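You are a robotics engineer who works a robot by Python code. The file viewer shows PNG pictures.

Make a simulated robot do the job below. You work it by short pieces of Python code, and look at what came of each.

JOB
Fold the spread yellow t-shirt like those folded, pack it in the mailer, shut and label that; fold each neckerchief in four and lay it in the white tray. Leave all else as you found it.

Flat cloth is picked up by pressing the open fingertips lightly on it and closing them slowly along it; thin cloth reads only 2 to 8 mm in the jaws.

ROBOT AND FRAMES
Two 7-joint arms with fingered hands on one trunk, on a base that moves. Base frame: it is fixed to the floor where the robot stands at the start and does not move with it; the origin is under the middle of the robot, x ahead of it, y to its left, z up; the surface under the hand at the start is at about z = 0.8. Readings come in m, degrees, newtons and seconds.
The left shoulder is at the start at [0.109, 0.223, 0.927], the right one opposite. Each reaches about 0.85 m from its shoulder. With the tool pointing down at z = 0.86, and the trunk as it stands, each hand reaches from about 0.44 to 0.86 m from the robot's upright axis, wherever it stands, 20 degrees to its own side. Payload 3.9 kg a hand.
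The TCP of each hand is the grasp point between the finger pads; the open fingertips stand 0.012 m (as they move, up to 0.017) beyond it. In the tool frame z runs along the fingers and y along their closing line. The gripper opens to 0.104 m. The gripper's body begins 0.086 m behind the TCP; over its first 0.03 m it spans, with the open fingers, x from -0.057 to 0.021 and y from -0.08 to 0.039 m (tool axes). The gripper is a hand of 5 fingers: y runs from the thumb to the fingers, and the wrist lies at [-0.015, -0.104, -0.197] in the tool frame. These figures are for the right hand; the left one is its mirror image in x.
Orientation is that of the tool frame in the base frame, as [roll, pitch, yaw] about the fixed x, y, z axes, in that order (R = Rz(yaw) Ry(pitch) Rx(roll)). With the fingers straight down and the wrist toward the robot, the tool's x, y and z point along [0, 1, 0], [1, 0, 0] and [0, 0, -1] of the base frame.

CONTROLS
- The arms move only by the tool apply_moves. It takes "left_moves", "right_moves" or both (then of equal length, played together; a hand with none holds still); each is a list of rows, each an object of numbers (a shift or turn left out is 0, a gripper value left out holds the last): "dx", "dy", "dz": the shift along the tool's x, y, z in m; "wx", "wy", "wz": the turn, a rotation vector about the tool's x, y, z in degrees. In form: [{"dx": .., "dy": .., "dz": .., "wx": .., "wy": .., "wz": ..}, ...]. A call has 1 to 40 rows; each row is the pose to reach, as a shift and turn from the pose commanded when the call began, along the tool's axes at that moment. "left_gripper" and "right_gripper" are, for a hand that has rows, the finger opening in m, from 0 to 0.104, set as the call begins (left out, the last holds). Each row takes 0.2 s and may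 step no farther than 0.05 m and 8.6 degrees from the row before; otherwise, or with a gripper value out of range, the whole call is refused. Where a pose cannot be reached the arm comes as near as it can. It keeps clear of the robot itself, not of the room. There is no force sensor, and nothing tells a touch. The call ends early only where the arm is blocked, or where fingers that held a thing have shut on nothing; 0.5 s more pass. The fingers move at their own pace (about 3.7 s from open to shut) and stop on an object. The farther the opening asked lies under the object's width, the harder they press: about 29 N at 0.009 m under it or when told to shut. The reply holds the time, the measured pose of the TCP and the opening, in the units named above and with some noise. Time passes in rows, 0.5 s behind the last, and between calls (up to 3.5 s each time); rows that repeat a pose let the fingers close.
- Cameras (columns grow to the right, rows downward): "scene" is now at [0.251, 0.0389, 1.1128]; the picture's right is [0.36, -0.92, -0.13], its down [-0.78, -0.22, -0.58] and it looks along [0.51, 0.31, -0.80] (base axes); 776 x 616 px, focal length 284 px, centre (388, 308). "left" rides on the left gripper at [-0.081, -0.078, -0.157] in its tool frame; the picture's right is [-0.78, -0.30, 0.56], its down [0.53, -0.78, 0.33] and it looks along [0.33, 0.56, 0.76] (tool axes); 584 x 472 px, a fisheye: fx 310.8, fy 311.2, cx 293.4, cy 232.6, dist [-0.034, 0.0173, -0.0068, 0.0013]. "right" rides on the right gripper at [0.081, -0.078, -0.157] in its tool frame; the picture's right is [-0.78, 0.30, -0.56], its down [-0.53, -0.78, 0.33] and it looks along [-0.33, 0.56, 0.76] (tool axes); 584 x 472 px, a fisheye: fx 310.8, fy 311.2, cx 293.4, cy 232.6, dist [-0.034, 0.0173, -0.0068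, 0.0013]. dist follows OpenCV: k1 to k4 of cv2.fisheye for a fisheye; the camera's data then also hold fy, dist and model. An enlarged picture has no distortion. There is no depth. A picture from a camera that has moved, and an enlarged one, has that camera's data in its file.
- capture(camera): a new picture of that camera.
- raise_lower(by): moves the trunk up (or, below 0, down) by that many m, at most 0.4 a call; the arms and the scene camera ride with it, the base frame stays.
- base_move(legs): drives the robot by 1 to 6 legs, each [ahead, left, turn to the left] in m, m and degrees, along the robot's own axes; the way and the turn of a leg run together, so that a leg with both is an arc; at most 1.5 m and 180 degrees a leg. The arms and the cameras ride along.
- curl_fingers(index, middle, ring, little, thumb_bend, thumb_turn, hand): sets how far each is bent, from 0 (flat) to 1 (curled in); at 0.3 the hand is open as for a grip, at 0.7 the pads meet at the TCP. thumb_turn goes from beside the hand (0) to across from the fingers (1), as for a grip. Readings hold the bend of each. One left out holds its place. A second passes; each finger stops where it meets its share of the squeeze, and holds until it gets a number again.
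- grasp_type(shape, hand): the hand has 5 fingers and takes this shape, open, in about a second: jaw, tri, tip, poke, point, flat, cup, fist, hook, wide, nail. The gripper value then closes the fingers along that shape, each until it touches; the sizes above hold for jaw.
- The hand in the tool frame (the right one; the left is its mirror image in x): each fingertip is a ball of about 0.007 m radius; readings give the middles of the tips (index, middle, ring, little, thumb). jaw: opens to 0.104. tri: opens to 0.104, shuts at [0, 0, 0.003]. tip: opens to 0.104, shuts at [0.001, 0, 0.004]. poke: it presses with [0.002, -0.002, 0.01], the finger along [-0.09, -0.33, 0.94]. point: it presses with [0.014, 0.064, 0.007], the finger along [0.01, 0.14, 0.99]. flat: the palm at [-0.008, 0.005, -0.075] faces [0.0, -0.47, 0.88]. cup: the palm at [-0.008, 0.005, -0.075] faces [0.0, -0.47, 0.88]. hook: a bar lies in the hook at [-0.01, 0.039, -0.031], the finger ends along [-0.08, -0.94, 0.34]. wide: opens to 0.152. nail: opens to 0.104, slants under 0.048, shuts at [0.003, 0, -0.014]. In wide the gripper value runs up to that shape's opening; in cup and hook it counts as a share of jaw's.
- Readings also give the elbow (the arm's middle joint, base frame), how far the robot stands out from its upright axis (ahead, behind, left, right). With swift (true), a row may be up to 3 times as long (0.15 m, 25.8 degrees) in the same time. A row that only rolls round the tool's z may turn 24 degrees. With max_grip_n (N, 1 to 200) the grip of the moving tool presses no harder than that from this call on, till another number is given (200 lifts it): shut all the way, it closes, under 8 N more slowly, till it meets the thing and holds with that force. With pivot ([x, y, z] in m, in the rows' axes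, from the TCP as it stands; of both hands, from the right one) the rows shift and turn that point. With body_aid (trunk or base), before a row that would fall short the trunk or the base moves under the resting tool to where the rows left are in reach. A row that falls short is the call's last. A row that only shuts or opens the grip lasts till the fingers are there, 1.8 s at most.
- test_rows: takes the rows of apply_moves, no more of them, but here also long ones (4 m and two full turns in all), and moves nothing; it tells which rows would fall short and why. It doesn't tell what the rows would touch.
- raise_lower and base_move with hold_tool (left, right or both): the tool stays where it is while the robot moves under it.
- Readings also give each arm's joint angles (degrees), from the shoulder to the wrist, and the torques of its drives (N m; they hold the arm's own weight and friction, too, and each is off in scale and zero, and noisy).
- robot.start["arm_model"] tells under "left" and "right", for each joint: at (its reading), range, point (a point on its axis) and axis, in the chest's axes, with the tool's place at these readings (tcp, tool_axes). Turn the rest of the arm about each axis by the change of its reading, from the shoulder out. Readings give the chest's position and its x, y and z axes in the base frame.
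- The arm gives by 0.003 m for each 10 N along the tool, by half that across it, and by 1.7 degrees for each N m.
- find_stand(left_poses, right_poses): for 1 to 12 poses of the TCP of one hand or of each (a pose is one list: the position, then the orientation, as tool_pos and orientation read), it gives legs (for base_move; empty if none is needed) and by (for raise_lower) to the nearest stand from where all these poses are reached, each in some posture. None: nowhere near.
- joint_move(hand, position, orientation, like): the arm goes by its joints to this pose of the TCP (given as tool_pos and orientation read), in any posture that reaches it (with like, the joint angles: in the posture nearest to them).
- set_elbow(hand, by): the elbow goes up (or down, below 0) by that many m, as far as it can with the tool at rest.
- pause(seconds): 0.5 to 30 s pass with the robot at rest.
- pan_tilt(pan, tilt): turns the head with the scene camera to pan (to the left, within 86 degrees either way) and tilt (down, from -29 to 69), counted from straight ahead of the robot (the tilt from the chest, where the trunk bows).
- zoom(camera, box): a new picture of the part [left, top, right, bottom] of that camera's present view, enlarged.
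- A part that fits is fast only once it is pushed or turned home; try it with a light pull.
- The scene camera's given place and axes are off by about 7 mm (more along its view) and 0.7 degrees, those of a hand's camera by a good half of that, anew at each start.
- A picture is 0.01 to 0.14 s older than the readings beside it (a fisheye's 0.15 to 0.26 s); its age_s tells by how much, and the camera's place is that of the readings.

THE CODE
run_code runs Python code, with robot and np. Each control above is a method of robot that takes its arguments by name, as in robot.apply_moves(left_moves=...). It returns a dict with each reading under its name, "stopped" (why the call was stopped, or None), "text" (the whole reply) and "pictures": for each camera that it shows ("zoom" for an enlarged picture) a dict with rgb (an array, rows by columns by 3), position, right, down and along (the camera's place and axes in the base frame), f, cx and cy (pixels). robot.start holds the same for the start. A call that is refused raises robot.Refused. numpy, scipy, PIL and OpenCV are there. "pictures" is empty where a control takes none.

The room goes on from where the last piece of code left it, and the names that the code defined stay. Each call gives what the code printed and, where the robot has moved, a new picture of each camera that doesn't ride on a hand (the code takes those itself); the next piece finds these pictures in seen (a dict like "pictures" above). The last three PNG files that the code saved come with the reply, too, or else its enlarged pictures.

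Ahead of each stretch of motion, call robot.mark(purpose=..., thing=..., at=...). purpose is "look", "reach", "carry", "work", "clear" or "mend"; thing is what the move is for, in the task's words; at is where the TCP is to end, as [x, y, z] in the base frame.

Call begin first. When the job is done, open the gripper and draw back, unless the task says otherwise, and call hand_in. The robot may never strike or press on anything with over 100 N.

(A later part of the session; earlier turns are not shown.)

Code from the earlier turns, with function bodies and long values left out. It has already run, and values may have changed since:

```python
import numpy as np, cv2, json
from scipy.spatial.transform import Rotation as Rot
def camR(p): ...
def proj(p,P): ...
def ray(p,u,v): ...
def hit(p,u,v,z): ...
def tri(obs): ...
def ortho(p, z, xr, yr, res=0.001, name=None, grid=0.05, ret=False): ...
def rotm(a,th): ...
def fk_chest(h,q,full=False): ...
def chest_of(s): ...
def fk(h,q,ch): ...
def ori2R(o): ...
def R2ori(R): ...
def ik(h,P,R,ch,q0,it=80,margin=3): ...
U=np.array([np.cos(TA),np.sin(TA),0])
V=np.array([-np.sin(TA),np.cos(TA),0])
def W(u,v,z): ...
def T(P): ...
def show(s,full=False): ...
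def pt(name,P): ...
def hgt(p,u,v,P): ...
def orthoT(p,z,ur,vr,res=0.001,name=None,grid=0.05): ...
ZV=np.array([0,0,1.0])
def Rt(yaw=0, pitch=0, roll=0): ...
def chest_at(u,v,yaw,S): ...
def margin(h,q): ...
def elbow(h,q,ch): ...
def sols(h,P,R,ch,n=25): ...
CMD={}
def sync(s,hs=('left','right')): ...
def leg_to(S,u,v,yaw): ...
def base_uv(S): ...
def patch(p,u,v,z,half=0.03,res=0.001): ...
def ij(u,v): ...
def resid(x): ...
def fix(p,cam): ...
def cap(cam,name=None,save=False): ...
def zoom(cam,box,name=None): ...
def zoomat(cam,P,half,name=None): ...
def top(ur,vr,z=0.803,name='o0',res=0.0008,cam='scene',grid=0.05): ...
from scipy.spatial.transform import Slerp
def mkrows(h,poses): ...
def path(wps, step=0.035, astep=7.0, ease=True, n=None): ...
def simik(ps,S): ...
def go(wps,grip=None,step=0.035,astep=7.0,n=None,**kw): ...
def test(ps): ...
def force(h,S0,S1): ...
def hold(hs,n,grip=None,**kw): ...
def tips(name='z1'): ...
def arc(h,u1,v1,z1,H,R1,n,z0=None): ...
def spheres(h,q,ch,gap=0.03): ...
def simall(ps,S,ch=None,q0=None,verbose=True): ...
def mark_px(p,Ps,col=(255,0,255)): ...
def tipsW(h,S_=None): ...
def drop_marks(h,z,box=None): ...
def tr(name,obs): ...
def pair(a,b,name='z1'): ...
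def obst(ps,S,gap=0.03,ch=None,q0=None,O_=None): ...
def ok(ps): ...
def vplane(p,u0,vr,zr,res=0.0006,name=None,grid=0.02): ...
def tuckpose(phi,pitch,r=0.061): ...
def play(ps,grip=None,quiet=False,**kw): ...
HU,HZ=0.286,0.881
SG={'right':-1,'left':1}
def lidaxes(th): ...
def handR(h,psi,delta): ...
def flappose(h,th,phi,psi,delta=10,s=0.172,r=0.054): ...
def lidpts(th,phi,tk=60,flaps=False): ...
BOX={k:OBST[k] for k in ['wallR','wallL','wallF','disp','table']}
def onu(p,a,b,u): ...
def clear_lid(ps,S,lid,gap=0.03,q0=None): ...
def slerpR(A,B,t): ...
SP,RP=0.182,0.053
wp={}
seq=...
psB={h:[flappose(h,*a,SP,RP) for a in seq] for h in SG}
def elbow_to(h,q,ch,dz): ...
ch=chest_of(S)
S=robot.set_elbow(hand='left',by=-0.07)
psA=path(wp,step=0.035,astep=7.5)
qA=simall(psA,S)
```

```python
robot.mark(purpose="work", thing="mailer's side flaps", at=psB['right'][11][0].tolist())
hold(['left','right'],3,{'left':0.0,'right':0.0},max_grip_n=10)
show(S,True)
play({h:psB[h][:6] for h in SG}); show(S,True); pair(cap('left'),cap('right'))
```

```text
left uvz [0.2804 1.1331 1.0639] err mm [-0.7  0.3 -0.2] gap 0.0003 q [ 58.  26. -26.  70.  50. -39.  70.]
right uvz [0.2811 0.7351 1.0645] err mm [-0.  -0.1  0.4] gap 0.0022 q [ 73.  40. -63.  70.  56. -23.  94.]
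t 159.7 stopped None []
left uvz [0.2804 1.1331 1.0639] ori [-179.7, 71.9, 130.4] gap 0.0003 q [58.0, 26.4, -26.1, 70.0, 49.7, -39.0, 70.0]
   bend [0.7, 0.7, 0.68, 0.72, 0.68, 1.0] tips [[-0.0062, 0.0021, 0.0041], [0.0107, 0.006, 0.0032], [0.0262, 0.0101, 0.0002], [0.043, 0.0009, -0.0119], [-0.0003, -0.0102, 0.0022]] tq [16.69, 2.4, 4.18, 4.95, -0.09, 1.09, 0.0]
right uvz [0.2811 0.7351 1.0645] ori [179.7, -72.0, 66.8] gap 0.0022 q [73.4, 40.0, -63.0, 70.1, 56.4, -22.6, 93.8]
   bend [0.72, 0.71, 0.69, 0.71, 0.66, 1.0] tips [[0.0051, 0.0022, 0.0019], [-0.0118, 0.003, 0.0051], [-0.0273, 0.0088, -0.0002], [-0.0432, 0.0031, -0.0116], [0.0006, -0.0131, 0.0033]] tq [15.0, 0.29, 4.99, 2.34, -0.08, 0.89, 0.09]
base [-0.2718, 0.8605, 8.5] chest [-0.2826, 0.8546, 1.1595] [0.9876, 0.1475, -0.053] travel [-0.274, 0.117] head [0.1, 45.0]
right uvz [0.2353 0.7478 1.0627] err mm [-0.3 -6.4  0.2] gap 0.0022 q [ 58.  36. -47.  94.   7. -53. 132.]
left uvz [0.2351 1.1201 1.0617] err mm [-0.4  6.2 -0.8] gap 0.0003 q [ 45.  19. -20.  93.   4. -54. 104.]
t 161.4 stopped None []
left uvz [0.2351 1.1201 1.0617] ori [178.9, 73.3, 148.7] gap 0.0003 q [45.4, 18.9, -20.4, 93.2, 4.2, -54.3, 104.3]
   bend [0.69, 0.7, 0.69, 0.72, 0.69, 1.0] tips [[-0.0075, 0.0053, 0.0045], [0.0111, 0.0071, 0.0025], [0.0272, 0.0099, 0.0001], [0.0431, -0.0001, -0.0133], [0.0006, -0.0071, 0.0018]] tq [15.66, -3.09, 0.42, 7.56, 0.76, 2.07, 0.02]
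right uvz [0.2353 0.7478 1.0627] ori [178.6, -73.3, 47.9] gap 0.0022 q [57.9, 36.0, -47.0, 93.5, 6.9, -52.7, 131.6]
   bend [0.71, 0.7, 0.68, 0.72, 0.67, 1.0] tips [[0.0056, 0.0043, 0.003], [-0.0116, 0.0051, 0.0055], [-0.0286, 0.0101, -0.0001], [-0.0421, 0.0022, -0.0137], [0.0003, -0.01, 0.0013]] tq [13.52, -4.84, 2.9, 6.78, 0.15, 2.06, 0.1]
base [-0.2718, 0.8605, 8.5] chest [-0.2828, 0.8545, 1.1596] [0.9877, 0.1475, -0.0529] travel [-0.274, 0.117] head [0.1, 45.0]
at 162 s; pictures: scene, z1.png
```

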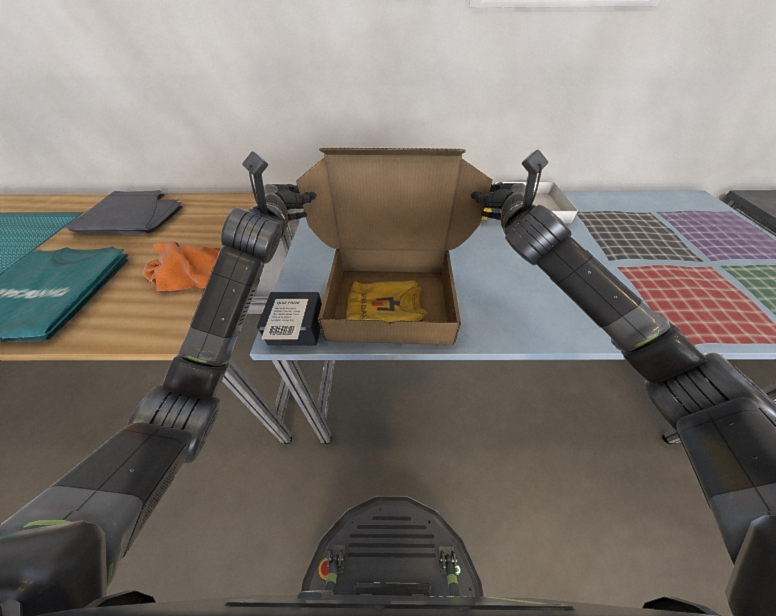

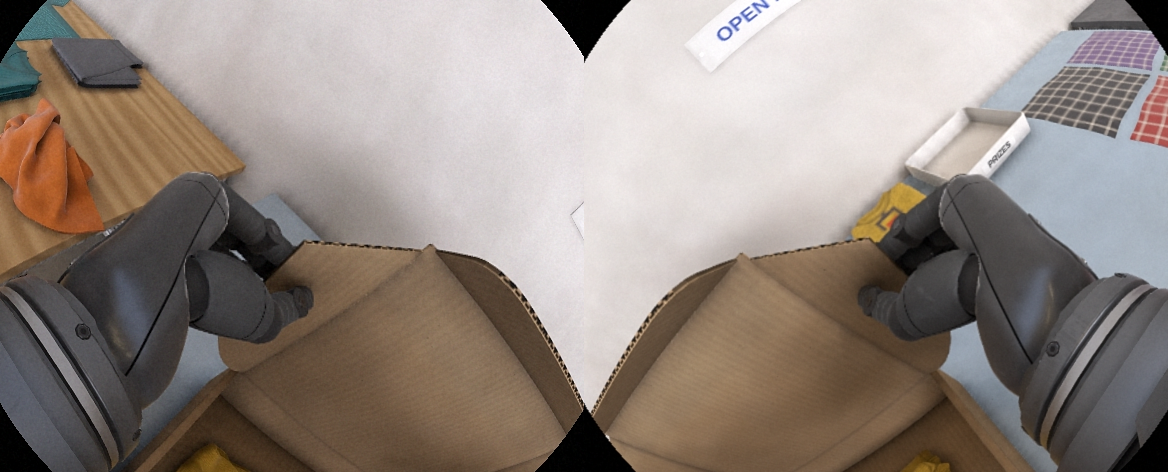

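```python
zs=zoom('scene',[280,135,510,360],'z1'); pl=cap('left'); pr=cap('right')
show(S)
```

```text
t 161.4 stopped None []
left uvz [0.2351 1.1201 1.0617] ori [178.9, 73.3, 148.7] gap 0.0003 q [45.4, 18.9, -20.4, 93.2, 4.2, -54.3, 104.3]
right uvz [0.2353 0.7478 1.0627] ori [178.6, -73.3, 47.9] gap 0.0022 q [57.9, 36.0, -47.0, 93.5, 6.9, -52.7, 131.6]
base [-0.2718, 0.8605, 8.5] chest [-0.2828, 0.8545, 1.1596] [0.9877, 0.1475, -0.0529] travel [-0.274, 0.117] head [0.1, 45.0]
at 162 s; pictures: z1.png
```

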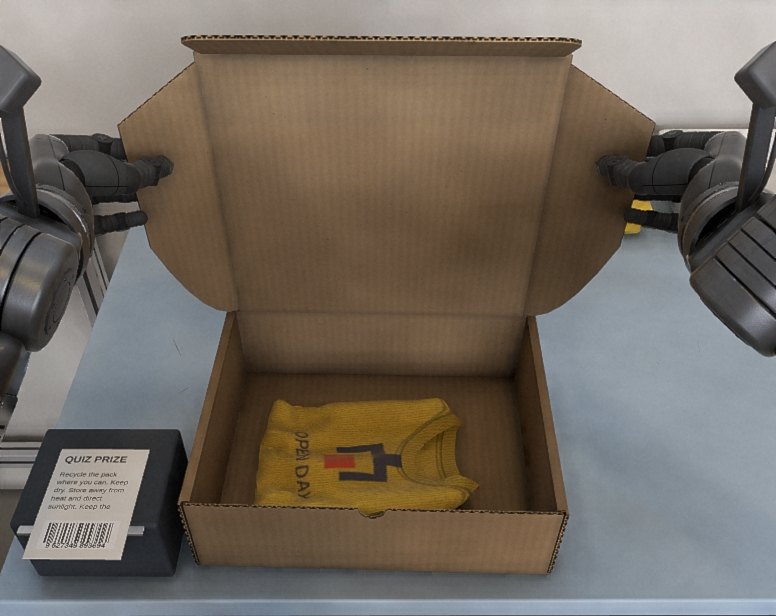

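```python
for n,(a,b) in dict(FL=(180,503),FR=(569,513),BL=(228,312),BR=(536,317)).items(): print(n,np.round(T(hit(zs,a,b,0.884)),4))
cL=tr('crease L',[(zs,194,54),(pl,430,245)]); cR=tr('crease R',[(zs,573,57),(pr,157,255)])
fL=tr('flap L',[(zs,118,124),(pl,303,241)]); fR=tr('flap R',[(zs,657,123),(pr,283,238)])
print(np.degrees(np.arctan2(cL[0]-fL[0],fL[1]-cL[1])),np.degrees(np.arctan2(cR[0]-fR[0],cR[1]-fR[1])))
for h in SG: print(h,np.round(T(tipsW(h))[[0,1,4]],4))
```

```text
FL [0.0273 1.0958 0.884 ]
FR [0.0185 0.7882 0.884 ]
BL [0.2747 1.0897 0.884 ]
BR [0.2668 0.7816 0.884 ]
crease L [0.2655 1.0789 1.1329] [0.0016 0.0016]
crease R [0.2545 0.7938 1.1339] [0.0016 0.0016]
flap L [0.2245 1.1359 1.0973] [0.0005 0.0005]
flap R [0.2202 0.7314 1.1001] [0.0017 0.0017]
35.73078609406152 28.762209412878736
right [[0.2414 0.7472 1.0672]
 [0.24   0.7449 1.05  ]
 [0.2301 0.7564 1.0625]]
left [[0.2435 1.1201 1.0676]
 [0.239  1.1262 1.0504]
 [0.2319 1.1136 1.0606]]
at 162 s; pictures: none, as the robot has not moved
```

```python
def pinpose(h,u,half,z,psi,delta,vc=0.935):
    R=handR(h,psi,delta); return (W(u,vc+SG[h]*half,z)-0.0035*R[:,2],R)
wps={h:[pinpose(h,0.234,0.163,1.0615,58,16),pinpose(h,0.230,0.146,1.0615,65,15),pinpose(h,0.229,0.130,1.0615,70,15)] for h in SG}
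ps=path(wps,step=0.007); simall(ps,S)
if ok(ps):
    play(ps); zs=zoom('scene',[280,135,510,360],'z2'); pl=cap('left'); pr=cap('right'); pair(pl,pr)
```

```text
n 9 margin {'right': 29, 'left': 25} err {'right': np.float64(0.0001), 'left': np.float64(0.0003)} dist (np.float64(0.089), 8, (np.int64(17), np.int64(17))) {'right': [58.0, 19.0, -50.0, 91.0, -17.0, -78.0, 143.0], 'left': [45.0, 2.0, -24.0, 92.0, -31.0, -68.0, 121.0]}
right uvz [0.2262 0.7986 1.0629] err mm [ 0.4 -5.2  0.5] gap 0.0025 q [ 58.  19. -49.  92. -17. -79. 143.]
left uvz [0.2254 1.0737 1.0621] err mm [-0.5  7.5 -0.3] gap 0.0 q [ 49.  10. -34.  92. -26. -74. 130.]
at 164 s; pictures: scene, z2.png, z1.png
```

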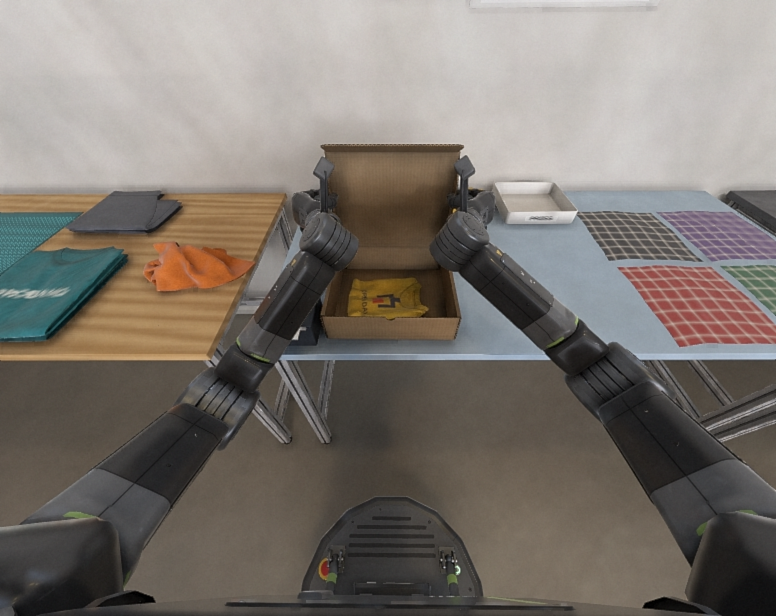

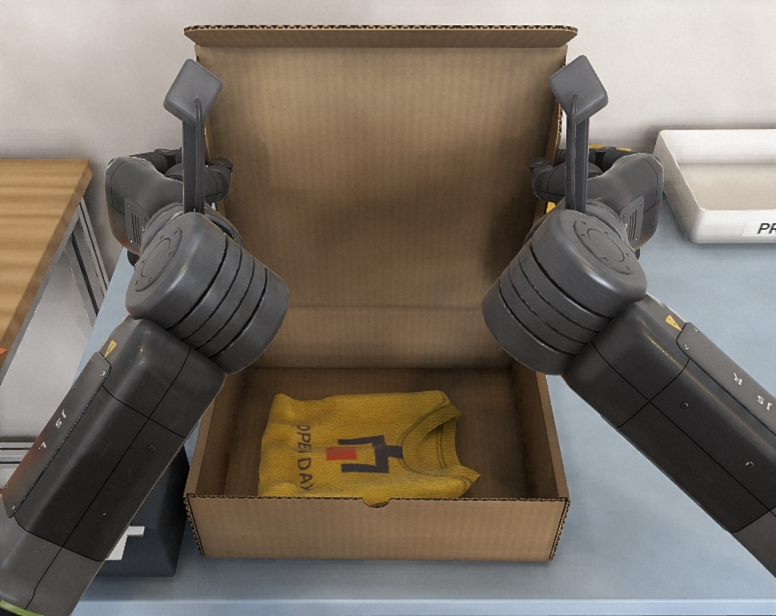

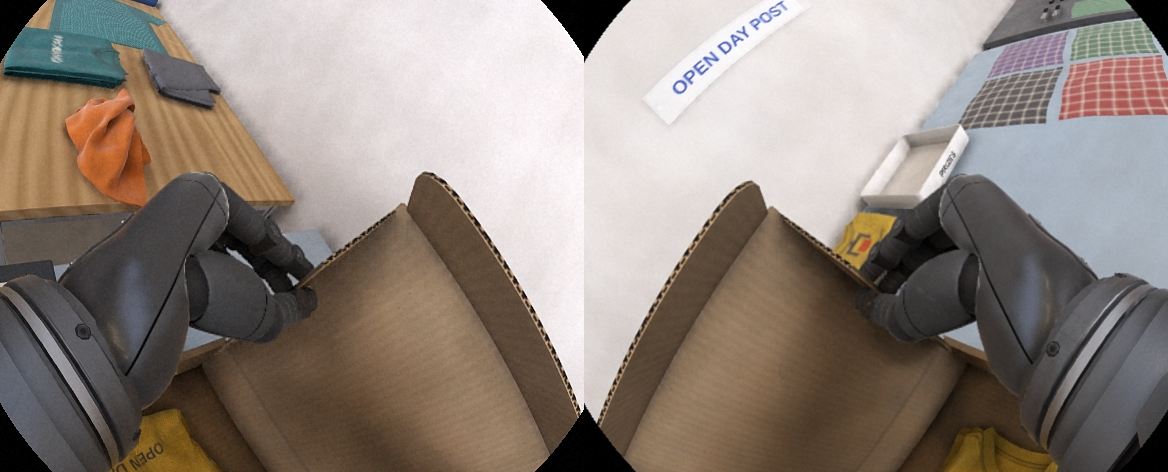

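```python
FL=T(hit(zs,185,494,0.884)); FR=T(hit(zs,571,499,0.884)); print(FL,FR)
print('bot',T(hit(zs,203,556,0.8)),T(hit(zs,552,560,0.8)))
cL=tr('crease L',[(zs,197,47),(pl,404,204)]); cR=tr('crease R',[(zs,566,48),(pr,188,207)])
pins={}
for h in SG:
    t=T(tipsW(h)); pins[h]=(0.5*(t[0]+t[1])+t[4])/2; print(h,np.round(t[[0,1,4]],4),np.round(pins[h],4))
```

```text
[0.03704436 1.09364312 0.884     ] [0.03327623 0.78440891 0.884     ]
bot [0.0355506  1.09299546 0.8       ] [0.03296421 0.78534008 0.8       ]
crease L [0.2527 1.0736 1.1413] [0.0006 0.0006]
crease R [0.248  0.8011 1.1416] [0.0008 0.0008]
right [[0.2326 0.7955 1.067 ]
 [0.2279 0.7947 1.0498]
 [0.2239 0.8105 1.0634]] [0.227  0.8028 1.0609]
left [[0.2358 1.0798 1.0679]
 [0.2272 1.0806 1.0507]
 [0.2258 1.0641 1.063 ]] [0.2286 1.0721 1.0612]
at 164 s; pictures: none, as the robot has not moved
```

```python
HU=0.2855
def lidrot(P,dth):
    t=T(P); a=np.radians(dth); du,dz=t[0]-HU,t[2]-HZ
    return W(HU+du*np.cos(a)-dz*np.sin(a),t[1],HZ+du*np.sin(a)+dz*np.cos(a))
P0={h:CMD[h][0]+0.0035*CMD[h][1][:,2] for h in SG}
def lowpose(h,d):
    R=handR(h,70,15-6*d/52); return (lidrot(P0[h],d)-0.0035*R[:,2]+0.0015*V*min(1,d/15),R)
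ds=[2,6,11,16,21,26,31,35,37]
ps={h:[lowpose(h,d) for d in ds] for h in SG}; simall(ps,S)
robot.mark(purpose="work", thing="mailer's lid", at=lowpose('right',52)[0].tolist())
if ok(ps):
    play(ps); zs=zoom('scene',[280,135,510,360],'z2'); pl=cap('left'); pr=cap('right'); pair(pl,pr)
```

```text
n 9 margin {'right': 19, 'left': 32} err {'right': np.float64(0.0003), 'left': np.float64(0.0003)} dist (np.float64(0.089), 0, (np.int64(17), np.int64(17))) {'right': [42.0, 25.0, -55.0, 109.0, -30.0, -83.0, 153.0], 'left': [30.0, 16.0, -38.0, 110.0, -37.0, -73.0, 140.0]}
right uvz [0.1281 0.8015 0.9944] err mm [-0.5 -3.8  2.6] gap 0.0034 q [ 42.  25. -54. 109. -31. -84. 154.]
left uvz [0.127  1.0735 0.9949] err mm [-1.5  5.8  3.1] gap 0.0 q [ 31.  17. -40. 110. -38. -75. 142.]
at 166 s; pictures: scene, z2.png, z1.png
```

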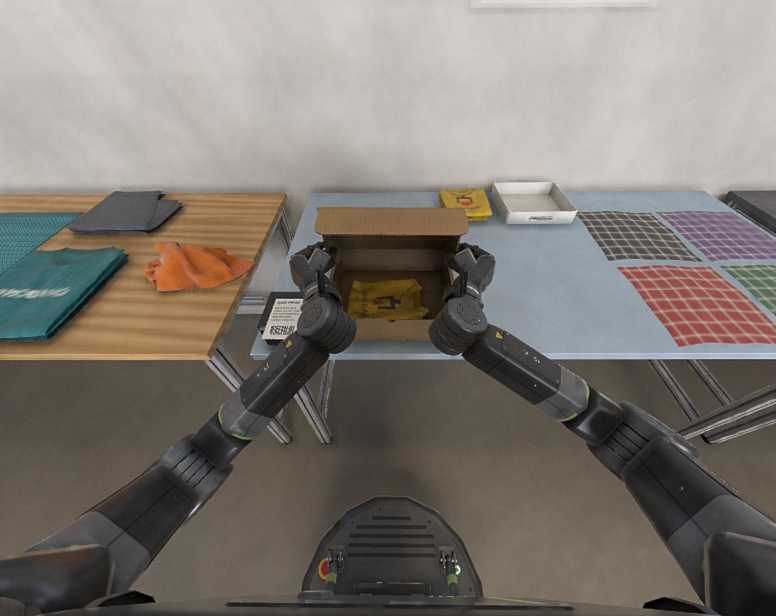

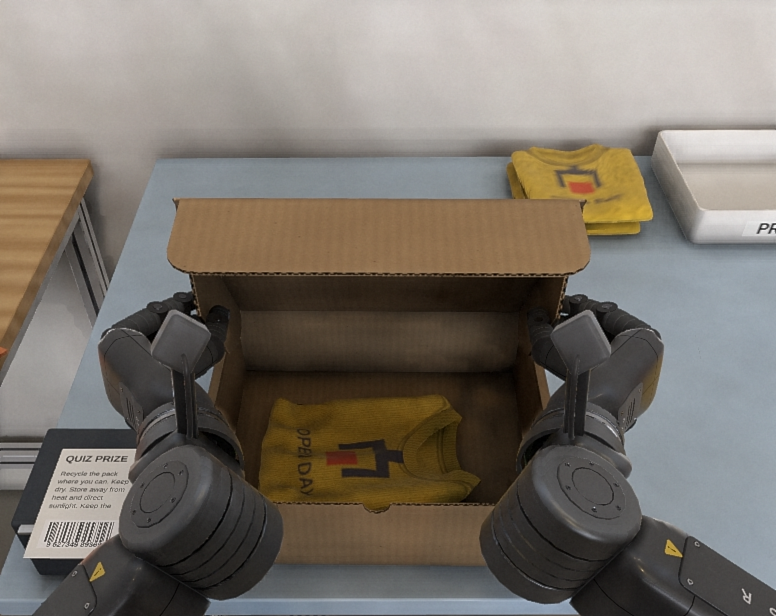

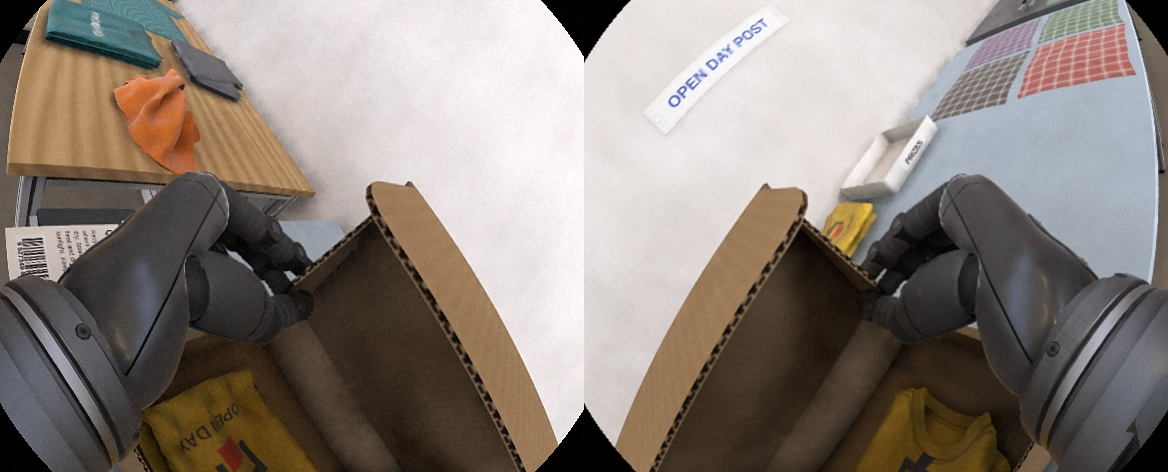

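```python
a=zoom('scene',[315,235,375,285]); b=zoom('scene',[410,235,470,285]); 
def bright(p,g=0.6): q=dict(p); q['rgb']=(255*(p['rgb']/255.)**g).astype(np.uint8); return q
pair(bright(a),bright(b))
print('notch',T(hit(zs,376,510,0.8707)))
```

```text
notch [0.03073754 0.93981337 0.8707    ]
at 166 s; pictures: z1.png
```

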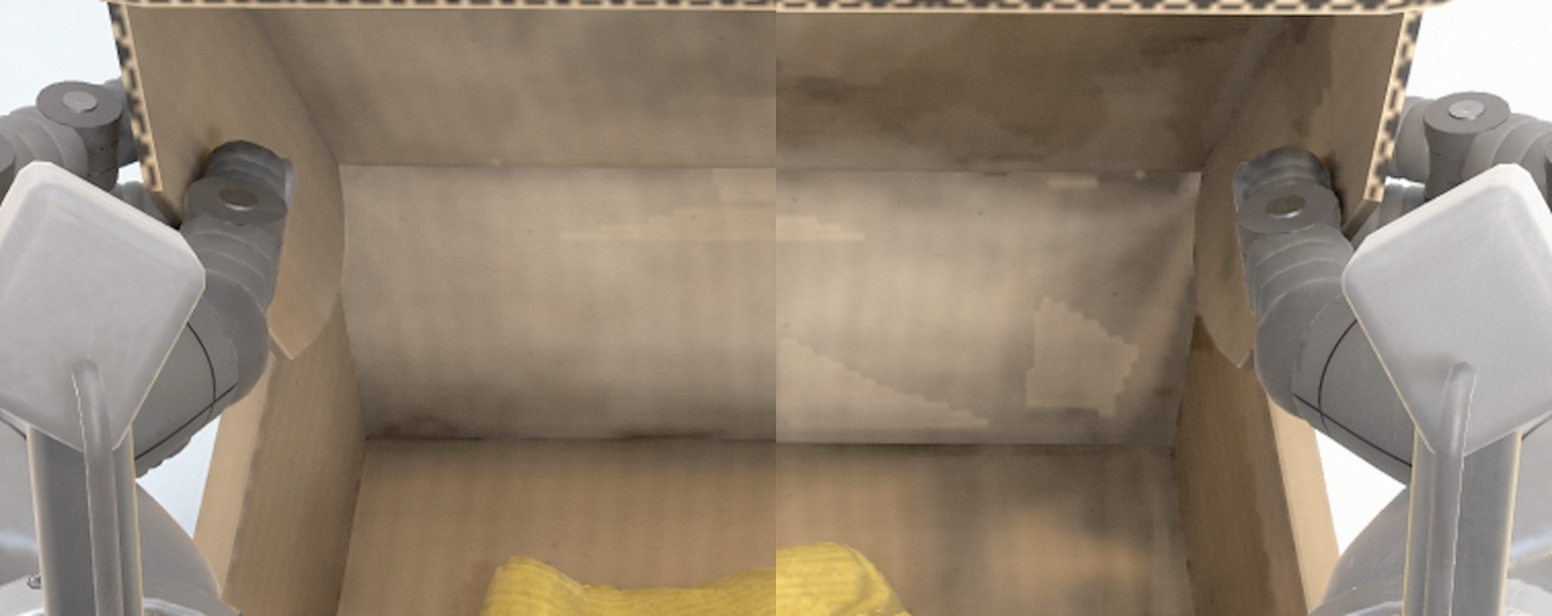

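```python
ds=[40,44,48,52,55]
ps={h:[lowpose(h,d) for d in ds] for h in SG}; simall(ps,S); obst(ps,S,0.003,O_=BOX)
HU_=HU; HU=0.283; clear_lid(ps,S,[lidpts(91-d,98,61) for d in ds],0.003); HU=HU_
if ok(ps):
    play(ps); zs=zoom('scene',[280,180,510,360],'z2'); pl=cap('left'); pr=cap('right'); pair(pl,pr)
```

```text
n 5 margin {'right': 10, 'left': 21} err {'right': np.float64(0.0002), 'left': np.float64(0.0003)} dist (np.float64(0.091), 1, (np.int64(17), np.int64(17))) {'right': [35.0, 27.0, -58.0, 108.0, -39.0, -81.0, 162.0], 'left': [24.0, 19.0, -43.0, 109.0, -45.0, -70.0, 151.0]}
right {'wallR': (0.007, 4, 3), 'wallF': (0.021, 4, 11)}
left {'wallL': (0.007, 4, 3), 'wallF': (0.024, 4, 11), 'disp': (0.004, 4, 8)}
right [(43, 0), (42, 12), (36, 12), (30, 12), (25, 12)]
left [(43, 0), (43, 0), (37, 12), (31, 12), (26, 12)]
right uvz [0.1008 0.803  0.941 ] err mm [-1.2 -2.3  2.2] gap 0.0031 q [ 30.  24. -52. 109. -42. -77. 158.]
left uvz [0.1001 1.0727 0.941 ] err mm [-1.9  5.   2.2] gap 0.0 q [ 23.  19. -42. 109. -46. -70. 151.]
at 168 s; pictures: scene, z2.png, z1.png
```

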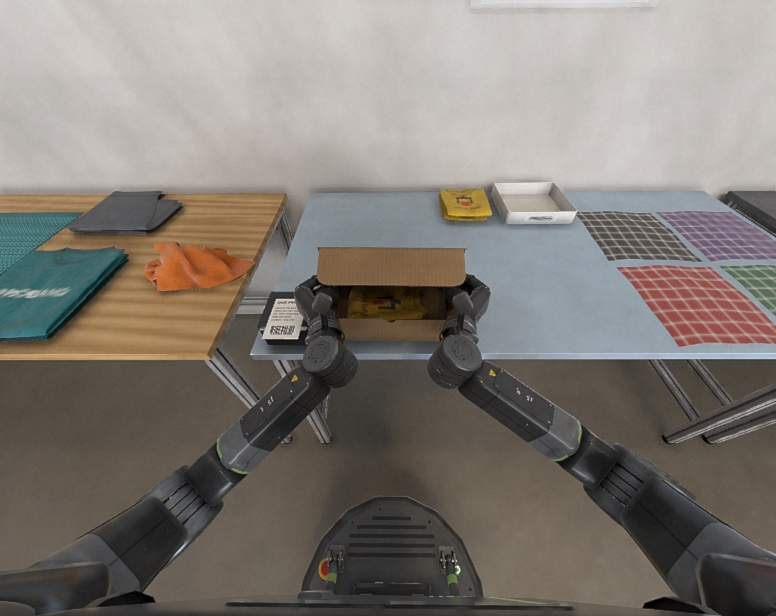

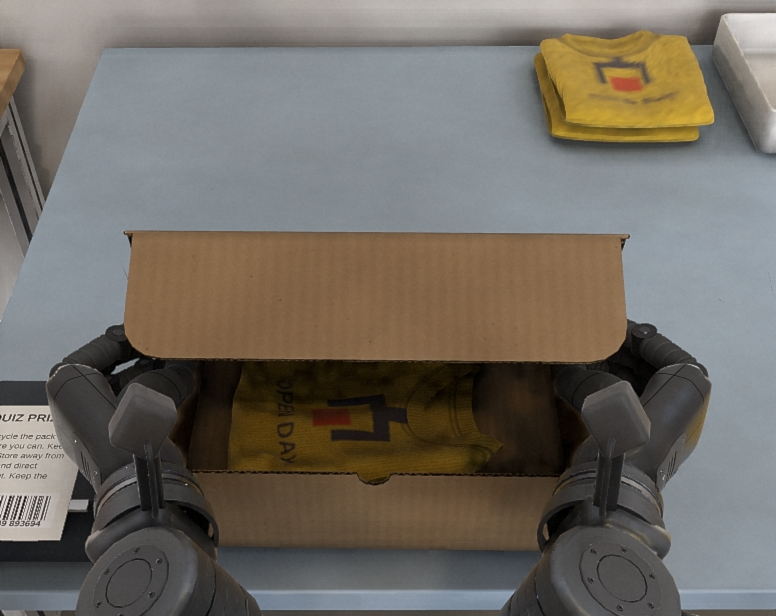

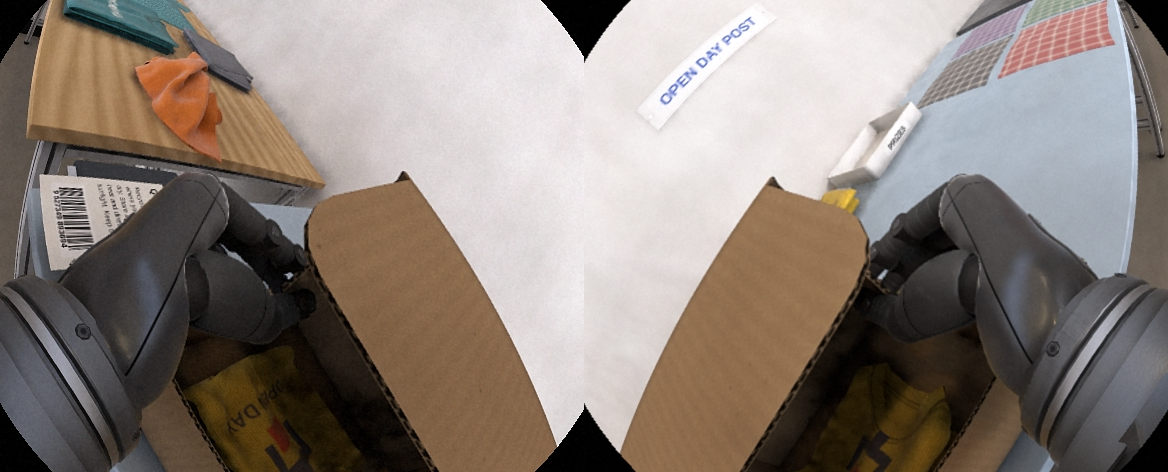

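```python
cL=tr('crease L',[(zs,124,232),(pl,404,172)]); cR=tr('crease R',[(zs,630,236),(pr,189,177)])
print('notch',T(hit(zs,374,484,0.8707)),'front top',T(hit(zs,200,472,0.884)),T(hit(zs,550,475,0.884)),'bot',T(hit(zs,240,549,0.8)),T(hit(zs,520,551,0.8)))
print('tuck tip',onu(zs,375,360,0.01),onu(zs,375,360,0.0))
```

```text
crease L [0.0777 1.0805 1.0357] [0.0002 0.0002]
crease R [0.0748 0.797  1.0353] [0.0003 0.0003]
notch [0.0281968  0.93949998 0.8707    ] front top [0.02699271 1.05216577 0.884     ] [0.02556201 0.82621862 0.884     ] bot [0.02492306 1.03481802 0.8       ] [0.02432213 0.83599372 0.8       ]
tuck tip [0.01       0.93893635 1.00152354] [1.51931054e-17 9.38915350e-01 1.01122086e+00]
at 168 s; pictures: none, as the robot has not moved
```

```python
HU=0.2765; DV=0.005
def lidpts2(th,phi,tk,flaps=True): return lidpts(th,phi,tk,flaps)+DV*V
BOX={'wallR':((0.025,0.279),(0.785,0.794),(0.8,0.884)),'wallL':((0.025,0.279),(1.084,1.093),(0.8,0.884)),'wallF':((0.025,0.029),(0.785,1.093),(0.8,0.884)),
     'disp':((-0.021,0.122),(1.112,1.235),(0.8,0.875)),'table':((-0.012,0.75),(-0.36,1.25),(0.77,0.8))}
TIP={'right':np.array([[0.006,0.008,0.004],[-0.011,0.008,0.004],[-0.027,0.008,0.0],[0,-0.009,0.003]])}; TIP['left']=TIP['right']*[-1,1,1]
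def touch(h,R,Pc,nrm,pen=0.0):
    # TCP such that the foremost closed fingertip touches the plane at Pc (outward normal nrm)
    t=TIP[h]@R.T; k=np.argmin(t@nrm); return (Pc+(0.007-pen)*nrm-t[k],R)
def lidtop(th,s,v):
    es,en=lidaxes(th); return W(HU,v,HZ)+s*es-0.002*en,-en
RT=Rt(40,5)
Pc,n_=lidtop(37.6,0.215,0.865); Pt,_=touch('right',RT,Pc,n_,0.0)
P,R=CMD['right']
wr=[(P-0.03*R[:,2]-0.006*V,R),(W(0.025,0.772,0.953),R),(W(-0.005,0.745,0.99),slerpR(R,RT,0.2)),(W(0.02,0.775,1.085),slerpR(R,RT,0.65)),(Pt+np.array([0,0,0.06])-0.005*U,RT),(Pt,RT)]
ps=path({'right':wr},step=0.028,astep=7.5); qq=simall(ps,S); clear_lid(ps,S,lidpts2(37.6,90,62),0.024); obst(ps,S,0.024,O_=BOX); print(ok(ps),T(Pt))
```

```text
n 23 margin {'right': 3} err {'right': np.float64(0.0013)} dist (np.float64(0.1), 0, (np.int64(17), np.int64(17))) {'right': [86.0, 31.0, -71.0, 87.0, 73.0, -65.0, 15.0]}
right [(7, 0), (4, 4), (26, 4), (39, 5), (36, 4), (36, 4), (36, 4), (34, 4), (34, 4), (40, 4), (48, 4), (56, 4), (62, 4), (62, 1), (55, 1), (45, 2), (43, 1), (36, 4), (35, 4), (40, 4), (33, 4), (8, 4), (-3, 4)]
right {'wallR': (0.013, 0, 3), 'wallF': (0.031, 1, 3)}
True [0.1183169  0.87059501 1.0230848 ]
at 168 s; pictures: scene
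```

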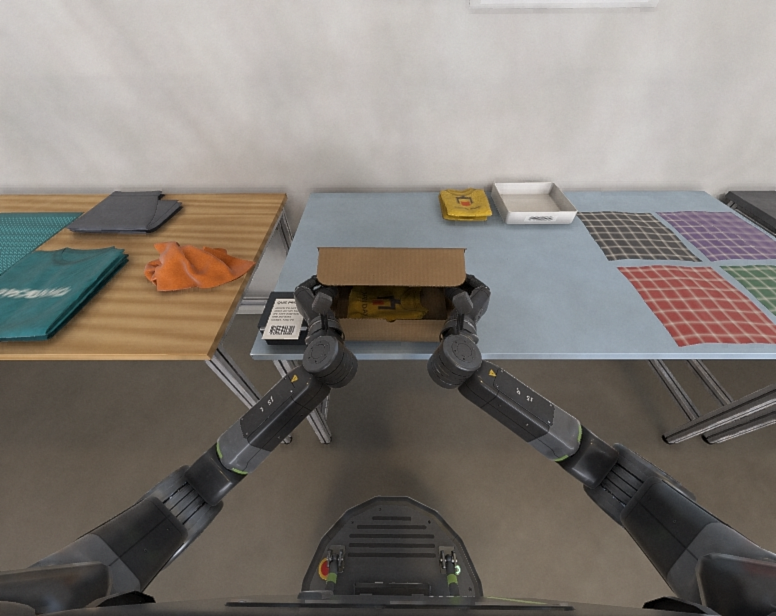

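```python
def touch(h,R,Pc,nrm,pen=0.0,gap=0.002):
    t=TIP[h].copy(); t[:3,1]=gap/2+0.007; t[3,1]=-gap/2-0.008; t=t@R.T; k=np.argmin(t@nrm); return (Pc+(0.007-pen)*nrm-t[k],R)
RT=Rt(50,-3); Pt,_=touch('right',RT,Pc,n_,0.0,0.024)
robot.mark(purpose="reach", thing="mailer's lid", at=Pt.tolist())
play({'right':[(P-0.004*V+0.001*ZV,R),(P-0.008*V+0.002*ZV,R),(P-0.010*V+0.002*ZV,R)]},{'right':0.024})
wr=[(P-0.03*R[:,2]-0.010*V,R),(W(0.025,0.772,0.955),slerpR(R,RT,0.04)),(W(0.0,0.745,0.995),slerpR(R,RT,0.24)),(W(0.03,0.775,1.085),slerpR(R,RT,0.68)),(Pt+np.array([0,0,0.055])-0.005*U,RT),(Pt+0.002*ZV,RT)]
ps=path({'right':wr},step=0.028,astep=7.5); qq=simall(ps,S); clear_lid(ps,S,lidpts2(37.6,90,62),0.024)
if ok(ps):
    play(ps); zs=zoom('scene',[280,180,510,360],'z2'); pl=cap('left'); pr=cap('right'); pair(pl,pr)
```

```text
right uvz [0.101  0.7956 0.9417] err mm [-1.   0.3  0.9] gap 0.0288 q [ 30.  25. -51. 110. -41. -76. 158.]
n 24 margin {'right': 5} err {'right': np.float64(0.0003)} dist (np.float64(0.108), 0, (np.int64(17), np.int64(17))) {'right': [91.0, 24.0, -73.0, 73.0, 84.0, -71.0, -2.0]}
right [(5, 4), (4, 4), (29, 4), (38, 5), (34, 4), (34, 4), (35, 4), (34, 4), (35, 4), (38, 4), (44, 4), (51, 4), (58, 1), (58, 1), (56, 1), (49, 1), (42, 1), (41, 1), (35, 4), (35, 4), (40, 4), (38, 4), (15, 4), (4, 4)]
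right uvz [0.1243 0.8815 1.0231] err mm [-0.3  1.1 -0.2] gap 0.026 q [ 90.  24. -72.  74.  84. -72.  -2.]
at 175 s; pictures: scene, z2.png, z1.png
```

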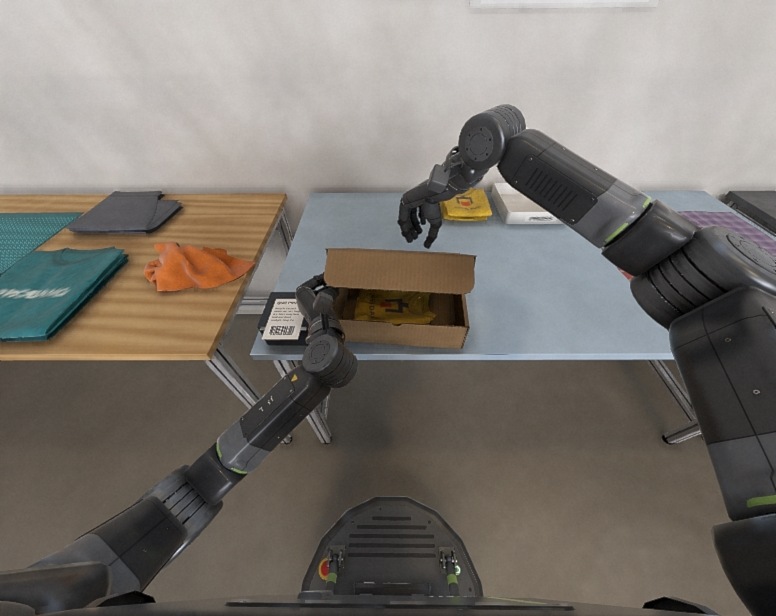

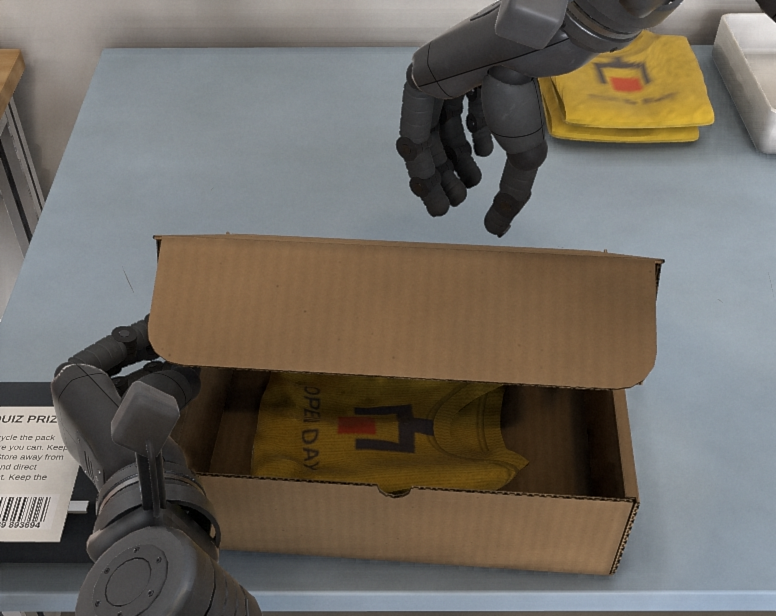

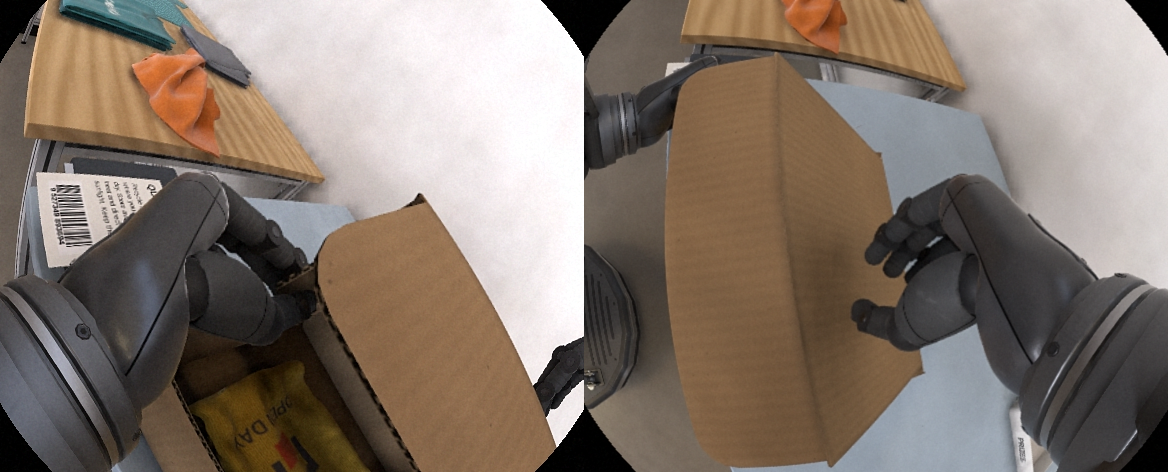

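```python
cL=tr('crease L',[(zs,153,237),(pl,421,194),(pr,193,52)]); cR=tr('crease R',[(zs,664,260),(pr,247,466)])
hL=tr('hinge L',[(zs,229,233),(pr,297,153)]); hR=tr('hinge R',[(zs,605,251),(pr,339,372)])
print('notch',T(hit(zs,395,497,0.8707)),'front top',T(hit(zs,210,475,0.884)),T(hit(zs,638,499,0.884)),'bot',T(hit(zs,240,552,0.8)),T(hit(zs,612,575,0.8)))
print('edge',T(hit(zs,300,590,0.8)),T(hit(zs,700,590,0.8)))
show(S,True)
```

```text
crease L [0.0786 1.0634 1.0327] [0.0013 0.0022 0.0029]
crease R [0.0563 0.782  1.0332] [0.0012 0.0012]
hinge L [0.2781 1.0584 0.8851] [0.0012 0.0012]
hinge R [0.245  0.7597 0.8935] [0.001 0.001]
notch [0.01843001 0.92561223 0.8707    ] front top [0.02548861 1.04523285 0.884     ] [0.00732336 0.77292058 0.884     ] bot [0.02324646 1.03442348 0.8       ] [0.00547535 0.77391709 0.8       ]
edge [-0.00797263  0.99005842  0.8       ] [-0.00633044  0.71565396  0.8       ]
t 174.8 stopped None []
left uvz [0.1009 1.069  0.9393] ori [-180.0, 81.2, 168.3] gap 0.0 q [23.2, 18.7, -42.3, 109.1, -45.4, -70.2, 150.4]
   bend [0.7, 0.71, 0.72, 0.72, 0.68, 1.0] tips [[-0.0069, 0.0037, 0.0041], [0.0109, 0.0048, 0.002], [0.0266, 0.0011, 0.0001], [0.0431, 0.0021, -0.0122], [-0.0001, -0.0104, 0.0027]] tq [9.17, 0.34, 2.62, 4.62, -0.57, 0.37, -0.13]
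right uvz [0.1243 0.8815 1.0231] ori [-176.9, -0.1, 148.5] gap 0.026 q [89.8, 24.2, -71.7, 73.8, 83.5, -71.6, -2.0]
   bend [0.61, 0.61, 0.61, 0.61, 0.6, 1.0] tips [[0.0059, 0.0194, 0.0037], [-0.0108, 0.0194, 0.0045], [-0.0284, 0.019, -0.0003], [-0.0436, 0.0214, -0.0122], [-0.0002, -0.0198, 0.0031]] tq [16.4, -1.74, 5.94, 1.68, -0.15, 0.82, 0.11]
base [-0.2718, 0.8605, 8.5] chest [-0.2839, 0.8546, 1.1601] [0.9877, 0.1475, -0.0516] travel [-0.274, 0.117] head [0.1, 45.0]
at 175 s; pictures: none, as the robot has not moved
```

```python
BX=dict(u=0.266,v=0.908,yaw=-4.3)
def bR(): return rotm(ZV,np.radians(BX['yaw']))
def bP(P): # from nominal box coordinates (hinge centre at HU,0.934) to the measured pose
    return W(BX['u'],BX['v'],0)+(np.asarray(P)-W(HU,0.934,0))@bR().T
def lidpts2(th,phi,tk,flaps=True): return bP(lidpts(th,phi,tk,flaps))
def lidtop(th,s,w):
    es,en=lidaxes(th); return bP(W(HU,0.934+w,HZ)+s*es-0.002*en),bR()@-en
def tuckface(th,phi,r,w):
    es,en=lidaxes(th); a=np.radians(phi); d=np.cos(a)*es+np.sin(a)*en; m=np.sin(a)*es-np.cos(a)*en
    return bP(W(HU,0.934+w,HZ)+0.251*es+r*d+0.002*m),bR()@m
RK=Rt(-14,55)
P,R=CMD['left']; P=np.array(S['left_tool_pos'])
Pk,_=touch('left',RK,*tuckface(26,62,0.05,0.045),pen=-0.012,gap=0.004)
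def rpress(th,s): return touch('right',RT,*lidtop(th,s,-0.055),pen=0.003,gap=0.024)
wl=[(P-0.03*R[:,2]+0.002*V,R),(W(0.022,1.095,0.955),slerpR(R,RK,0.04)),(W(-0.03,1.09,0.985),slerpR(R,RK,0.35)),(W(-0.035,1.02,0.995),slerpR(R,RK,0.8)),(Pk,RK)]
Pr=CMD['right'][0]
wr=[(Pr-0.003*ZV,RT),(Pr-0.008*ZV,RT),rpress(34,0.208),rpress(29.5,0.206),rpress(26,0.205)]
print(np.round(T(np.array([w[0] for w in wr])),3),T(Pk))
ps=path({'left':wl,'right':wr},step=0.028,astep=7.5); qq=simall(ps,S)
n=len(ps['left']); ths=[np.interp(T(p[0])[2],[T(w[0])[2] for w in wr[::-1]],[26,29.5,34,37,37]) for p in ps['right']]
clear_lid(ps,S,[lidpts2(t,90,62) for t in ths],0.024); obst({'left':ps['left']},S,0.024,O_=BOX); print(ok(ps))
```

```text
[[0.125 0.88  1.02 ]
 [0.125 0.88  1.015]
 [0.106 0.881 1.004]
 [0.099 0.882 0.99 ]
 [0.094 0.882 0.978]] [-0.00505304  0.97295369  0.9885435 ]
n 16 margin {'left': 4, 'right': 44} err {'left': np.float64(0.0003), 'right': np.float64(0.0001)} dist (np.float64(0.091), 15, (np.int64(10), np.int64(15))) {'left': [38.0, 35.0, -67.0, 133.0, -36.0, -68.0, 71.0], 'right': [85.0, 28.0, -74.0, 84.0, 79.0, -68.0, 4.0]}
left [(2, 4), (0, 4), (26, 4), (35, 4), (27, 4), (27, 4), (28, 0), (27, 0), (26, 0), (22, 1), (22, 2), (26, 2), (28, 4), (22, 4), (13, 4), (10, 4)]
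right [(12, 4), (10, 4), (8, 4), (7, 4), (5, 4), (2, 4), (0, 4), (-1, 4), (-1, 4), (-1, 4), (0, 4), (0, 4), (0, 4), (0, 4), (0, 4), (0, 4)]
left {'wallL': (0.01, 0, 3), 'wallF': (0.027, 1, 3), 'disp': (0.017, 0, 8)}
True
at 175 s; pictures: scene
```

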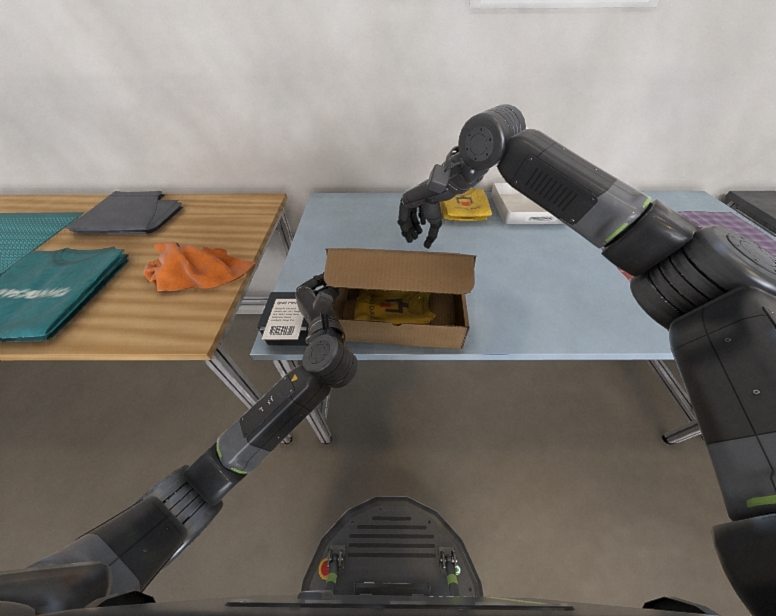

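```python
RK=Rt(-16,48)
Pk,_=touch('left',RK,*tuckface(26,62,0.05,0.045),pen=-0.016,gap=0.024)
robot.mark(purpose="reach", thing="mailer's tuck flap", at=Pk.tolist())
Pr2,_=rpress(37.5,0.192)
play({'left':[(P+0.001*V,R),(P+0.002*V,R),(P+0.002*V+0.001*ZV,R)],'right':[(Pr+(Pr2-Pr)*t,RT) for t in (0.4,0.8,1.0)]},{'left':0.024})
wl=[(P-0.03*R[:,2]+0.002*V,R),(W(0.022,1.095,0.955),slerpR(R,RK,0.05)),(W(-0.03,1.09,0.985),slerpR(R,RK,0.35)),(W(-0.035,1.02,1.0),slerpR(R,RK,0.8)),(Pk,RK)]
wr=[(Pr2,RT),rpress(37,0.192),rpress(34,0.191),rpress(29.5,0.189),rpress(26,0.188)]
ps=path({'left':wl,'right':wr},step=0.028,astep=7.5); qq=simall(ps,S)
if ok(ps):
    play(ps); zs=zoom('scene',[280,180,510,360],'z2'); pl=cap('left'); pr=cap('right'); pair(pl,pr)
```

```text
left uvz [0.1006 1.073  0.9397] err mm [-0.3  2.  -0.6] gap 0.0229 q [ 23.  19. -42. 110. -45. -70. 150.]
right uvz [0.1272 0.8806 1.0057] err mm [0.6 0.8 1.1] gap 0.0245 q [ 88.  24. -72.  74.  82. -70.  -2.]
n 16 margin {'left': 3, 'right': 45} err {'left': np.float64(0.0066), 'right': np.float64(0.0001)} dist (np.float64(0.078), 15, (np.int64(10), np.int64(15))) {'left': [27.0, 24.0, -46.0, 134.0, -19.0, -65.0, 45.0], 'right': [84.0, 27.0, -74.0, 80.0, 79.0, -67.0, 1.0]}
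left uvz [-6.000e-04  9.722e-01  9.987e-01] err mm [-0.7  1.4 -0. ] gap 0.0248 q [ 46.  35. -66. 134. -20. -73.  67.]
right uvz [0.1086 0.882  0.9722] err mm [-0.3  0.9  1.4] gap 0.0254 q [ 84.  27. -73.  80.  80. -67.   1.]
at 180 s; pictures: scene, z2.png, z1.png
```

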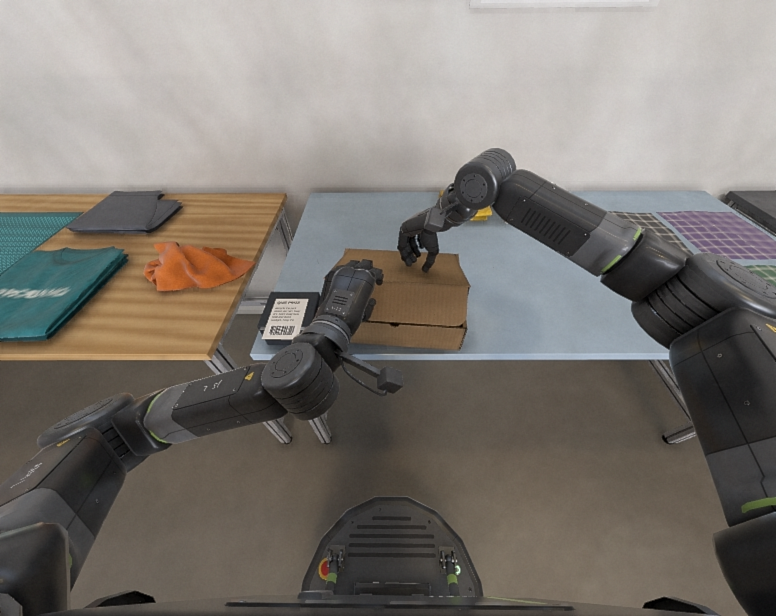

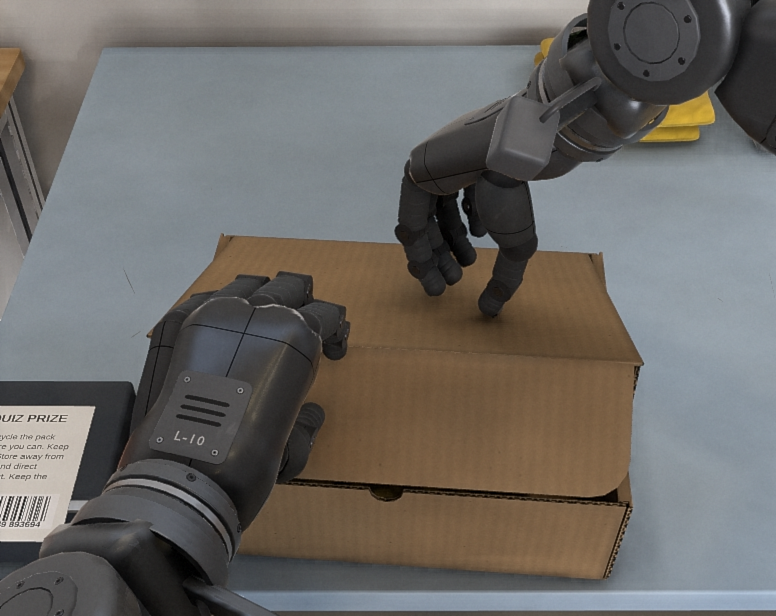

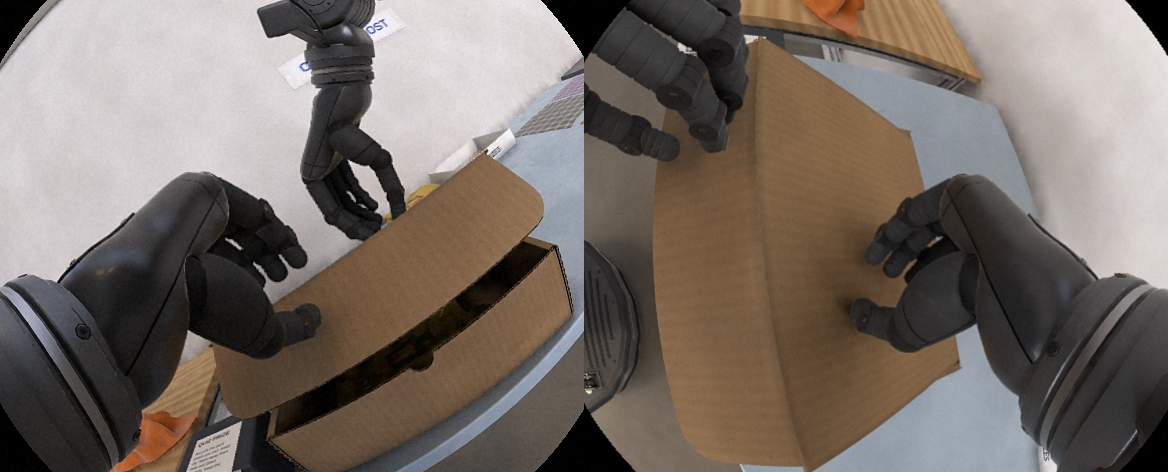

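```python
cR=tr('crease R',[(zs,643,363),(pl,487,151),(pr,223,471)]); cL=tr('crease L',[(zs,147,336),(pr,177,36)])
hL=tr('hinge L',[(zs,220,235),(pr,327,130)]); hR=tr('hinge R',[(zs,602,254),(pr,376,369)])
FR=tr('FR top',[(zs,633,504),(pl,557,246)]); print('FL',T(hit(pl,268,438,0.884)),'notch',T(hit(zs,386,501,0.8707)))
```

```text
crease R [0.0262 0.7888 0.9846] [0.0006 0.0012 0.0007]
crease L [0.0483 1.0724 0.9847] [0.0007 0.0007]
hinge L [0.279  1.0673 0.8843] [0.0011 0.0011]
hinge R [0.2447 0.7611 0.8908] [0.0001 0.0001]
FR top [0.0043 0.7768 0.8823] [0.0001 0.0001]
FL [0.02984633 1.08411534 0.884     ] notch [0.01478481 0.93189835 0.8707    ]
at 180 s; pictures: none, as the robot has not moved
```

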